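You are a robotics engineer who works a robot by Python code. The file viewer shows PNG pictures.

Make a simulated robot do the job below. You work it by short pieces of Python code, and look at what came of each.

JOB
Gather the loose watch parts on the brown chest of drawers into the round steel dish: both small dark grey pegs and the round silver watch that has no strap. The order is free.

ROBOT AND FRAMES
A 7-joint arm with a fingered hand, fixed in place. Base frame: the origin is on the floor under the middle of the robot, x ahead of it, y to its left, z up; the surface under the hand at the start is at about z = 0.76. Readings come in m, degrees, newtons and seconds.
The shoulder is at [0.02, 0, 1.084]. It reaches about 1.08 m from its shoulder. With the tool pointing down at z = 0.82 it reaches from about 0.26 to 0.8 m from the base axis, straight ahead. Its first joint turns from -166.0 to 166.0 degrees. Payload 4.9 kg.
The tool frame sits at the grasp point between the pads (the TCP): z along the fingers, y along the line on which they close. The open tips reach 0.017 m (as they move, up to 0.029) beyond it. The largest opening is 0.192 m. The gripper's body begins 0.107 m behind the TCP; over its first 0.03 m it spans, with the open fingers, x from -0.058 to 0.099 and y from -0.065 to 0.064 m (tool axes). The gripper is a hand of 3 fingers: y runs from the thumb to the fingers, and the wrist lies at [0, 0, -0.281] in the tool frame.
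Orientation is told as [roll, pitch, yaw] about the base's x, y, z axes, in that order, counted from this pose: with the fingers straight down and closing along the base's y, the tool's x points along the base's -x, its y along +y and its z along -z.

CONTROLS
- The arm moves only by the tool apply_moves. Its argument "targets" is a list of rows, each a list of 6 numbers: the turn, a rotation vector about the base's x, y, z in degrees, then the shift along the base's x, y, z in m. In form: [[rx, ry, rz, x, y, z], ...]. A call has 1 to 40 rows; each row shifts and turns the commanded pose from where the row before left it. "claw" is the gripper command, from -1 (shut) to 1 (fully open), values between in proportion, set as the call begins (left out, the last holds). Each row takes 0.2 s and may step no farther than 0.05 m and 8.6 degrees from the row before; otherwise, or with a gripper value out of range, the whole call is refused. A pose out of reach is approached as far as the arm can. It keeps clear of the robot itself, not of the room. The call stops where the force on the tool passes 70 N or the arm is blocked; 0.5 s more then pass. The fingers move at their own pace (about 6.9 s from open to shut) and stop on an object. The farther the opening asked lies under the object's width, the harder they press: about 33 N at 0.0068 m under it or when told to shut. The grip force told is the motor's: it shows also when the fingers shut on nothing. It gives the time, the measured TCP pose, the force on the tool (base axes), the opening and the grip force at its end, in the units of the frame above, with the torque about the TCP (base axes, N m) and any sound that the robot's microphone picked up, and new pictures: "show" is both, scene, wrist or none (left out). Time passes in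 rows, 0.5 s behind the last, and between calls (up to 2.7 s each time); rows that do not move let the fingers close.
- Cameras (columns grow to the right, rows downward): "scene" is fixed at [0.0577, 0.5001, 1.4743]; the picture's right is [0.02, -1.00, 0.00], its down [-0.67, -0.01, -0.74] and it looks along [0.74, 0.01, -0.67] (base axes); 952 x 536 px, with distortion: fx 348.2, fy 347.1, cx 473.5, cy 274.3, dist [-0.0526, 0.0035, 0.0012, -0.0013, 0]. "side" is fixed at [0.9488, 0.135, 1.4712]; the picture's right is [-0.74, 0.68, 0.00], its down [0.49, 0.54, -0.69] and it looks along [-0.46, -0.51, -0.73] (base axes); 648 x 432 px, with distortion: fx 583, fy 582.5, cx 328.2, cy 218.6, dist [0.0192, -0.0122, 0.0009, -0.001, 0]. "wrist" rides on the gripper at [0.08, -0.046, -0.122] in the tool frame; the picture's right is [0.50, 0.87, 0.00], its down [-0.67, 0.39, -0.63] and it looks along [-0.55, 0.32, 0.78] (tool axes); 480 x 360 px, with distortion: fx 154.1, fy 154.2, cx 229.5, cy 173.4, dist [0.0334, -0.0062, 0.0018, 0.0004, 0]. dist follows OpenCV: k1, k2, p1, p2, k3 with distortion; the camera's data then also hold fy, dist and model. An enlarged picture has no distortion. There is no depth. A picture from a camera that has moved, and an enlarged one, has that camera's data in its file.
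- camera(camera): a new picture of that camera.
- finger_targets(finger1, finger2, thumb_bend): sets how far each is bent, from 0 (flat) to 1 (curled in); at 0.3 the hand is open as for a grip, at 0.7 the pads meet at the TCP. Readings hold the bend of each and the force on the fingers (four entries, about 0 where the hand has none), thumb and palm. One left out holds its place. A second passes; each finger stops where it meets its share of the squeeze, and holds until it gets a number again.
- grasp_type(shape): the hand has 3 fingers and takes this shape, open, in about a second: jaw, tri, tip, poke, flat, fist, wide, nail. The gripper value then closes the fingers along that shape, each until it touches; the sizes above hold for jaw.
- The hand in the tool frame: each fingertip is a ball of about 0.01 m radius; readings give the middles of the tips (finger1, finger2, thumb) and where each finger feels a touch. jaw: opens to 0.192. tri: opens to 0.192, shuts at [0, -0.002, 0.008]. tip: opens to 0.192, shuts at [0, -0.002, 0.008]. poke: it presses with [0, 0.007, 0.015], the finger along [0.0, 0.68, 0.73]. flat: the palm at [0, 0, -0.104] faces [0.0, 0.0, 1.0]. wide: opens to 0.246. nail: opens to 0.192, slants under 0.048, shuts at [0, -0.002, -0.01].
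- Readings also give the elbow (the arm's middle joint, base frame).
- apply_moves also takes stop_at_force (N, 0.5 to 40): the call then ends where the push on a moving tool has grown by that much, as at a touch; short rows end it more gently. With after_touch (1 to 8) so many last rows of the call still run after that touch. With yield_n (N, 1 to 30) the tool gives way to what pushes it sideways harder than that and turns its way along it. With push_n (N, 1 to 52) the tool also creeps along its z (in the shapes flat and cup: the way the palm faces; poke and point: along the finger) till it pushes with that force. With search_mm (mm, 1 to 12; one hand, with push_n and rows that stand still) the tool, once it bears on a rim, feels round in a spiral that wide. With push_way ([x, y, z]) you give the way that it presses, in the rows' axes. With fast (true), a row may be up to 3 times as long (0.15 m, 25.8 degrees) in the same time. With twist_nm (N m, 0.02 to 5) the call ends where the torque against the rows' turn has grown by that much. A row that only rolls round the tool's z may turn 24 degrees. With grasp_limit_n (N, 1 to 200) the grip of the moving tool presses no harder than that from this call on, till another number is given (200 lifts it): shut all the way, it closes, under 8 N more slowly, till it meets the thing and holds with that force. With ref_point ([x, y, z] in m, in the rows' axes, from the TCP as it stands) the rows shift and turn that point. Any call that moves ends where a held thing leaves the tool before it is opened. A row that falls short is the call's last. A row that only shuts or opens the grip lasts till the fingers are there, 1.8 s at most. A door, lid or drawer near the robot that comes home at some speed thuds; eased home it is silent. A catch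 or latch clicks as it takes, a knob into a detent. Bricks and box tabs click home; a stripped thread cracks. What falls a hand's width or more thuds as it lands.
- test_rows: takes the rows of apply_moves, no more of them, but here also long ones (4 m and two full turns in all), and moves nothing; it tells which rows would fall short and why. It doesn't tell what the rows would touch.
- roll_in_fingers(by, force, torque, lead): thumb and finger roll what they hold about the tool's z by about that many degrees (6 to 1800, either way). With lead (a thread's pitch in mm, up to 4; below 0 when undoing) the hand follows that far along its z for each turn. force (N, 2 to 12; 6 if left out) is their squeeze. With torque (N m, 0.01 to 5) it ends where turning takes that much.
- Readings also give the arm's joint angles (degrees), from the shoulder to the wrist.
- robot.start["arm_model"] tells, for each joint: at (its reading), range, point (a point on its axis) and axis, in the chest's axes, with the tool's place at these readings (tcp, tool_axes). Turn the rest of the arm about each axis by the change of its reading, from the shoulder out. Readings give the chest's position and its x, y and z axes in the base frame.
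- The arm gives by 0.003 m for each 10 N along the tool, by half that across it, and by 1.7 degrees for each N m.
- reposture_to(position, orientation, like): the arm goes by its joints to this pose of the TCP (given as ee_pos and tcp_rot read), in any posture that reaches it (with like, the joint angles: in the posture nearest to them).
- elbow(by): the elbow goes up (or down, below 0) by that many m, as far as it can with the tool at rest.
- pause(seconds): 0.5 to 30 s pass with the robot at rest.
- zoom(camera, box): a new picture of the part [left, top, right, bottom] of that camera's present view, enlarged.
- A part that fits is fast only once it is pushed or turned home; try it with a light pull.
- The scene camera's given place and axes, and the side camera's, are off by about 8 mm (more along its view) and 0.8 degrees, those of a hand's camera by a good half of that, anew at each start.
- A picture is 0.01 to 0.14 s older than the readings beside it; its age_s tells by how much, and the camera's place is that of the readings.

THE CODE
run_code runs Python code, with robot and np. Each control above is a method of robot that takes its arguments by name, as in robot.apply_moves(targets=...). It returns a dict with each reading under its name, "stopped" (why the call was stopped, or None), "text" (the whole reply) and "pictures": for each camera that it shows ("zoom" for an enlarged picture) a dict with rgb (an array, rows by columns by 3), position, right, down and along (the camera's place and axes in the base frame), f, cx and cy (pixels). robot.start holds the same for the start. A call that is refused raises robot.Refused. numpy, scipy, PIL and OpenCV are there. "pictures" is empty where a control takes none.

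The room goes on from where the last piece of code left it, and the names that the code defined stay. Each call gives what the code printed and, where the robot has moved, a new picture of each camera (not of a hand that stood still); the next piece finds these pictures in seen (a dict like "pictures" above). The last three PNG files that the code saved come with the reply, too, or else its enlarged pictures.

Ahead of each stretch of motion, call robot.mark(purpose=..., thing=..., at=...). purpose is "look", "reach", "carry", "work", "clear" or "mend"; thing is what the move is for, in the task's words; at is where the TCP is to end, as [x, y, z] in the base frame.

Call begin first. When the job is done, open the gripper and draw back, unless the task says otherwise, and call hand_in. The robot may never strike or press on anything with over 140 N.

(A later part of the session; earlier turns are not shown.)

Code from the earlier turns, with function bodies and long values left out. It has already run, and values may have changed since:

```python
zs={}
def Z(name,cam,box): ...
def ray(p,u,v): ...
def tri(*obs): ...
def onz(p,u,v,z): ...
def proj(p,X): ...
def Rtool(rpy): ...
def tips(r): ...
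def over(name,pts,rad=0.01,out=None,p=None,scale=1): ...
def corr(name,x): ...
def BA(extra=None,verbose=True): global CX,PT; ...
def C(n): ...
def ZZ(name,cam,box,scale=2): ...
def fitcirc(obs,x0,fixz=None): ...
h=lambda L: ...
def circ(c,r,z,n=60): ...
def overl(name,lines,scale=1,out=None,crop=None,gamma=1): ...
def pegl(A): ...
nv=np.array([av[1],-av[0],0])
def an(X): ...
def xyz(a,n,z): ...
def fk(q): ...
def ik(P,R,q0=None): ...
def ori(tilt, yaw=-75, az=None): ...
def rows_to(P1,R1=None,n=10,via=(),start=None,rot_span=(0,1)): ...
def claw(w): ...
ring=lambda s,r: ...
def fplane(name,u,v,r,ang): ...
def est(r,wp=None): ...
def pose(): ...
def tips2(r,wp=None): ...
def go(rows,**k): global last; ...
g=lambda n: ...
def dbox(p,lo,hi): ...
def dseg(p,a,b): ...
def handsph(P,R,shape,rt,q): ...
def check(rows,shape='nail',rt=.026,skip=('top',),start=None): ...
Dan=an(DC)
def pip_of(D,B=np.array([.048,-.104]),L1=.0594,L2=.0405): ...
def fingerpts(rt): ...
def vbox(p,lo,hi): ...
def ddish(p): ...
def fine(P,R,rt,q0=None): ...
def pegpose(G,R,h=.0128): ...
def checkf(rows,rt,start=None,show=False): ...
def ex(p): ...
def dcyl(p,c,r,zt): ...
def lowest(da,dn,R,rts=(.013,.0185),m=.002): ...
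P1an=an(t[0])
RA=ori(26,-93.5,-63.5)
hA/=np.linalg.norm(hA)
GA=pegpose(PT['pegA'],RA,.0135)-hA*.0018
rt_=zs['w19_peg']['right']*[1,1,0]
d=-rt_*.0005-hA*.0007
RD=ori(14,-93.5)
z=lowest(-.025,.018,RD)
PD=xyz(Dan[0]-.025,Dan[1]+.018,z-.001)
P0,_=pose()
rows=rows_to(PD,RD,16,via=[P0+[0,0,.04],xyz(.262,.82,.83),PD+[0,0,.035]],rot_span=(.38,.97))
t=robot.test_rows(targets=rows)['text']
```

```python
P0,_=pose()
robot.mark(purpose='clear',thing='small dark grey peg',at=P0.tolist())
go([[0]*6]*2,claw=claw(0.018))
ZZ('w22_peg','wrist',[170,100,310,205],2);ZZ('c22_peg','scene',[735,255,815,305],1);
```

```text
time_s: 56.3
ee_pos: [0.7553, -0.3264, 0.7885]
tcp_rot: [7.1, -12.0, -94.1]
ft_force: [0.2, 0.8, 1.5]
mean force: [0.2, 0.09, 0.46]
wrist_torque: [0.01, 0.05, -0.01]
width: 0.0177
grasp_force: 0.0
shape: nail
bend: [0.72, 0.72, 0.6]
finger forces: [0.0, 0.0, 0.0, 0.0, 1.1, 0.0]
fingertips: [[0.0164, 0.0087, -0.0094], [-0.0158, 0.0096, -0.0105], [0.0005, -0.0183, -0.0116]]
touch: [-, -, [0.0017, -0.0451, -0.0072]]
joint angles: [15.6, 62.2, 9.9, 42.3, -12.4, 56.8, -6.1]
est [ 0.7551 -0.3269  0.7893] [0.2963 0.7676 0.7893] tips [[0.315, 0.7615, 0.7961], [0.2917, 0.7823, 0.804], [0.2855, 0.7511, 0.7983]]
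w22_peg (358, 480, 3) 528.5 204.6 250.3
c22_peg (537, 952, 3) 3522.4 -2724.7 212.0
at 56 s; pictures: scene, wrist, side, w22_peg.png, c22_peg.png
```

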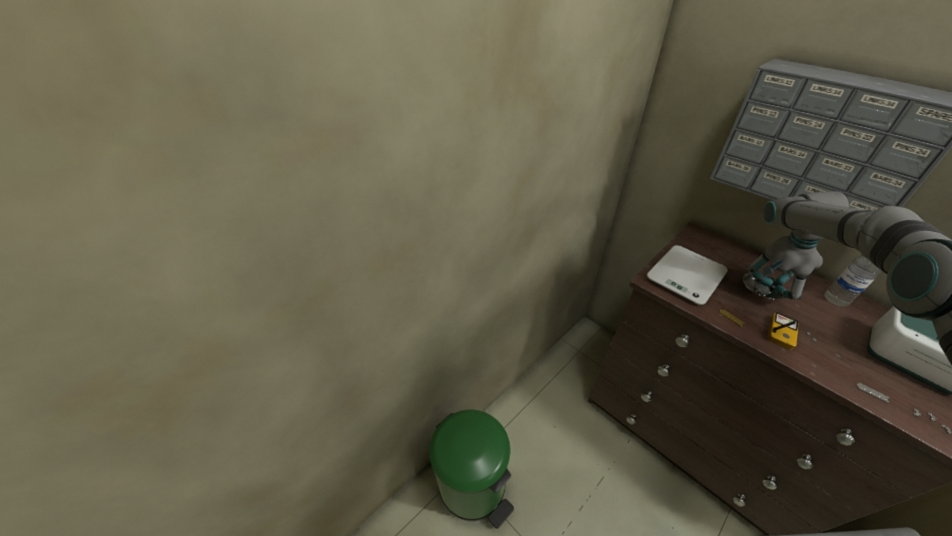

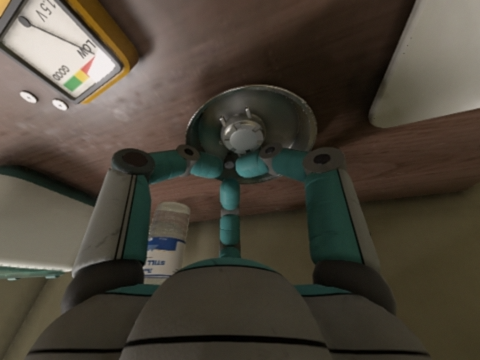

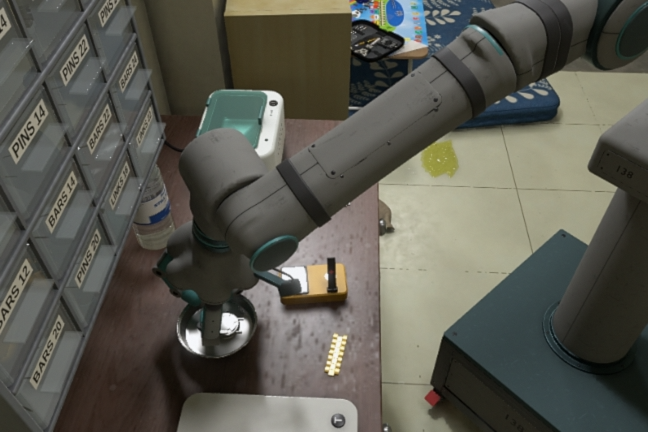

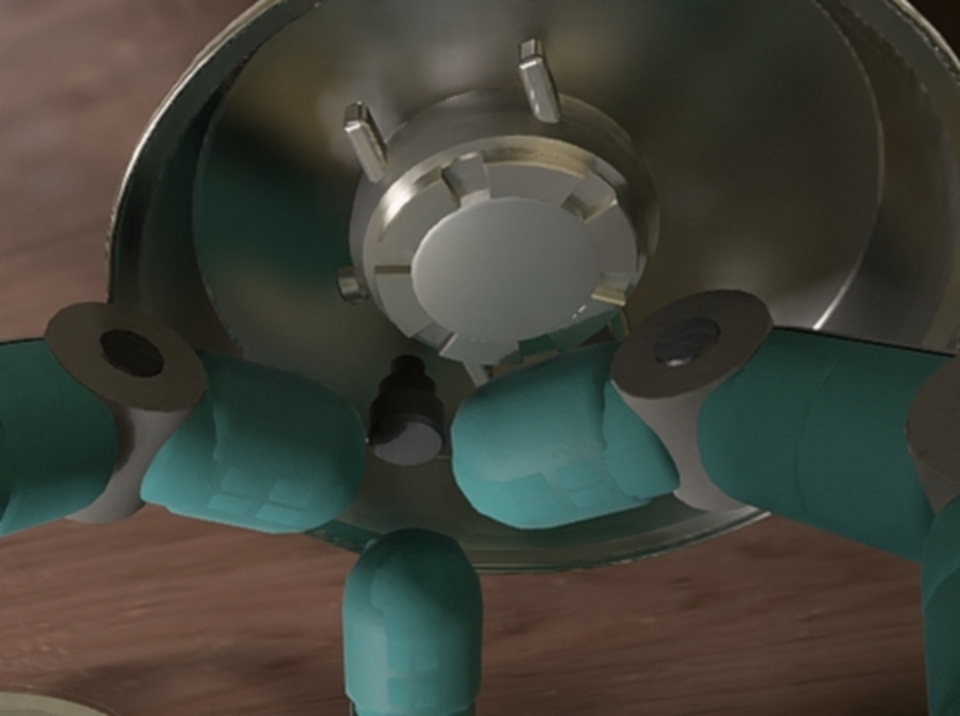

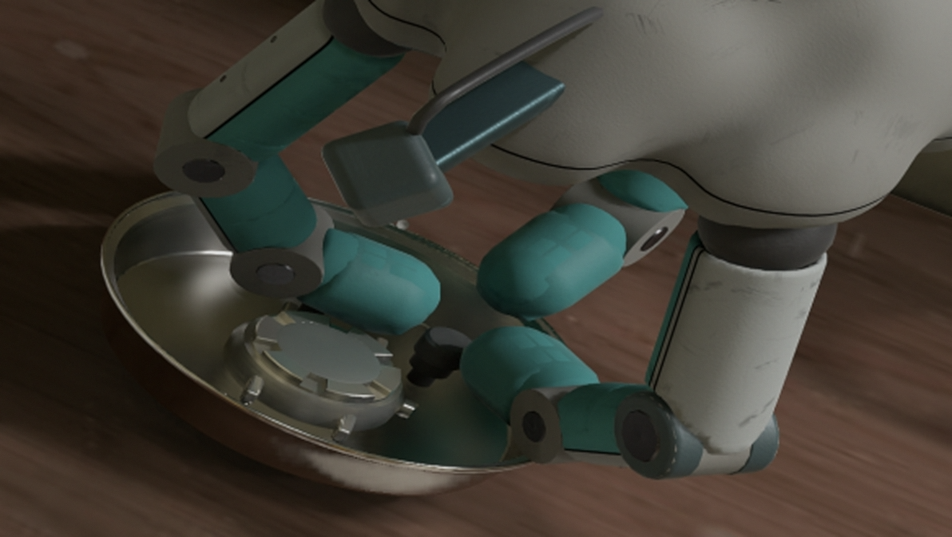

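```python
P0,R_=pose()
PE=xyz(.27,.64,.96)
rows=rows_to(PE,None,16,via=[P0+[0,0,.09]-nv*.012])
check(rows,rt=.034);t=robot.test_rows(targets=rows)['text'];print(t);assert t.startswith('every row')
print(np.cumsum(np.array(rows)[:,5]).round(3))
robot.mark(purpose='clear',thing='round steel dish',at=PE.tolist())
last=robot.apply_moves(targets=rows[:4]);print(last['stopped'])
if last['stopped'] is None: go(rows[4:],claw=1,grasp_limit_n=200)
ZZ('s_end','side',[160,285,274,361],2);ZZ('c_end','scene',[738,262,808,308],1);
```

```text
{'tester': (0.035, 'th1.5', 0), 'tarm': (0.0772, 'th2', 3), 'cleaner': (0.1726, 'th2', 5), 'bottle': (0.0938, 'f22', 0), 'cab': (0.0294, 'body', 5), 'scale': (0.0324, 'f11', 0), 'rim': (0.0003, 'th0', 0)} [ 12.  23.  17.  75. -13.  57.  -2.]
every row is in reach
fingertips at the last pose, as now bent (base frame): [[0.654, -0.239, 0.967], [0.653, -0.27, 0.975], [0.626, -0.253, 0.968]]
[0.004 0.011 0.021 0.032 0.045 0.059 0.073 0.088 0.102 0.116 0.129 0.141 0.152 0.16  0.167 0.171]
None
time_s: 60.3
ee_pos: [0.6445, -0.2544, 0.96]
tcp_rot: [7.3, -12.2, -94.2]
ft_force: [-0.1, -0.1, 0.0]
wrist_torque: [0.0, -0.03, -0.02]
width: 0.1908
grasp_force: 0.1
shape: nail
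bend: [0.3, 0.3, 0.29]
finger forces: [0.1, 0.0, 0.0, 0.0, 0.1, 0.1]
fingertips: [[0.0908, 0.0525, 0.0085], [-0.092, 0.0534, 0.0076], [0.0001, -0.1068, 0.0075]]
joint angles: [12.0, 22.4, 17.8, 75.1, -13.2, 56.3, -1.9]
est [ 0.6448 -0.2544  0.9605] [0.2707 0.6382 0.9605] tips [[0.3725, 0.6216, 0.9396], [0.2368, 0.7375, 0.9792], [0.1995, 0.5609, 0.9399]]
s_end (436, 648, 3) 3323.6 955.9 -376.1
c_end (537, 952, 3) 3829.3 -2976.0 148.7
at 60 s; pictures: scene, wrist, side, s_end.png, c_end.png
```

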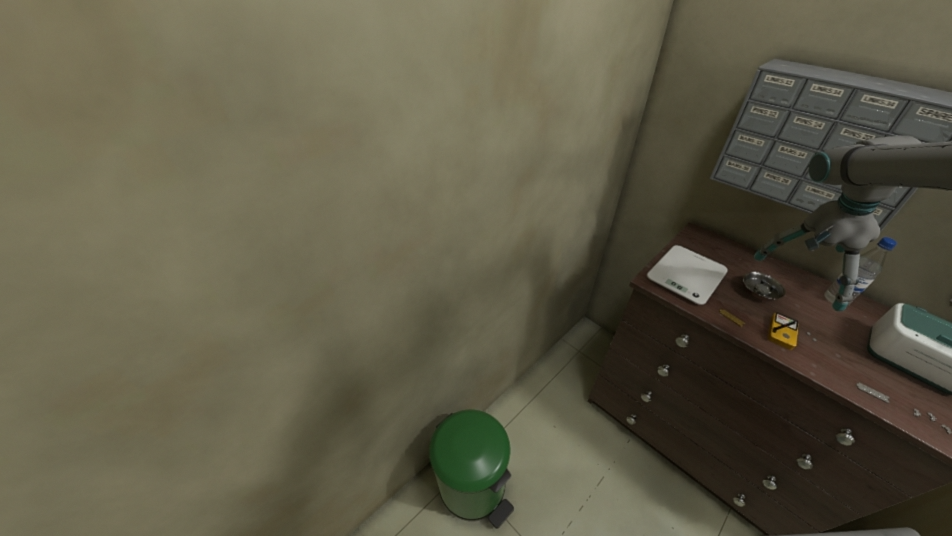

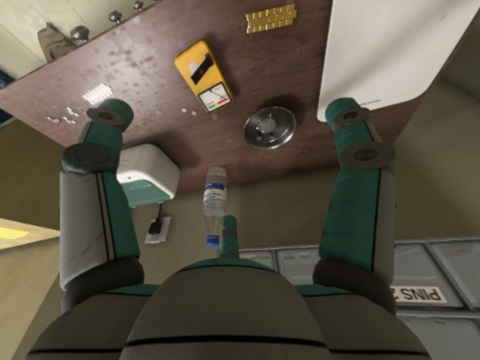

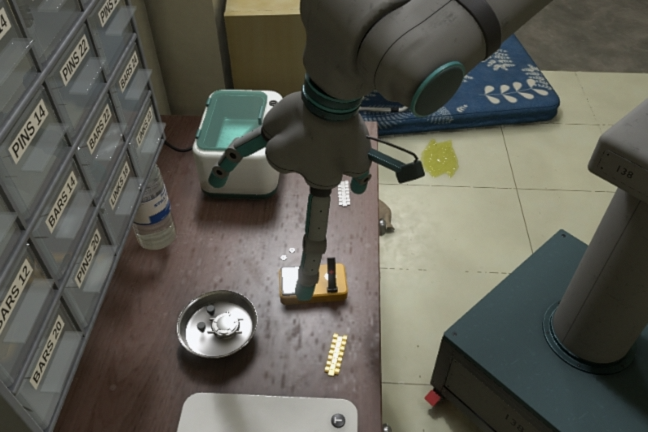

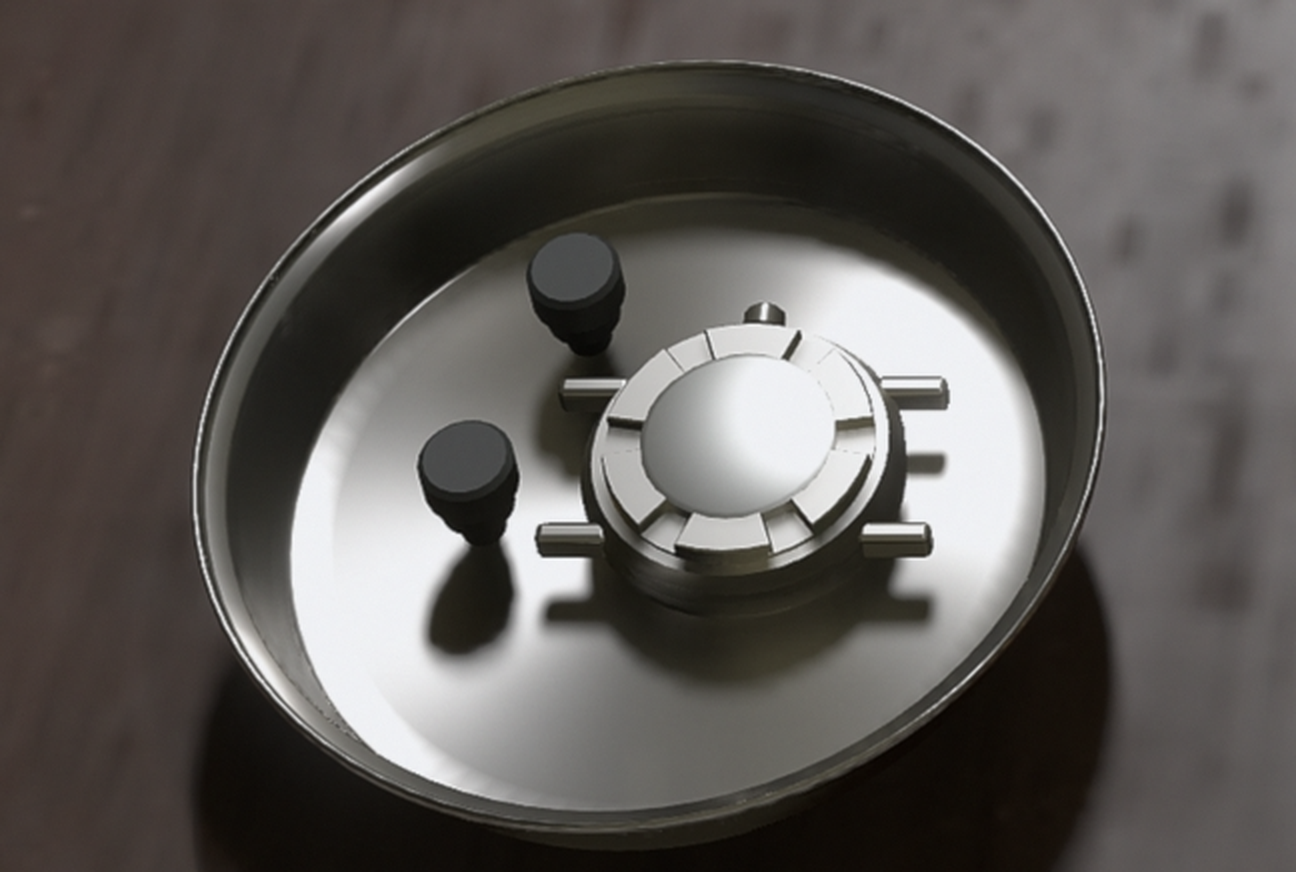

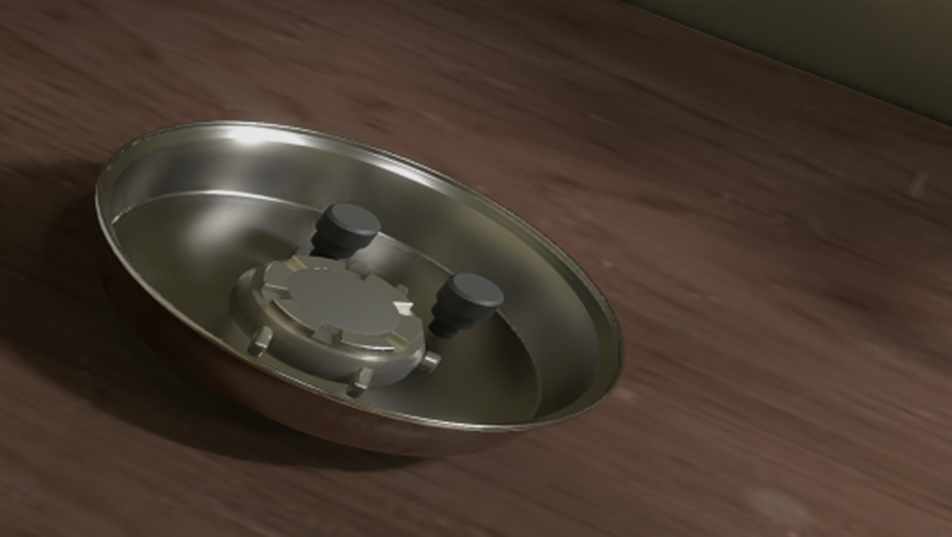

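Request:
hand_in()

```text
Handed in.
```

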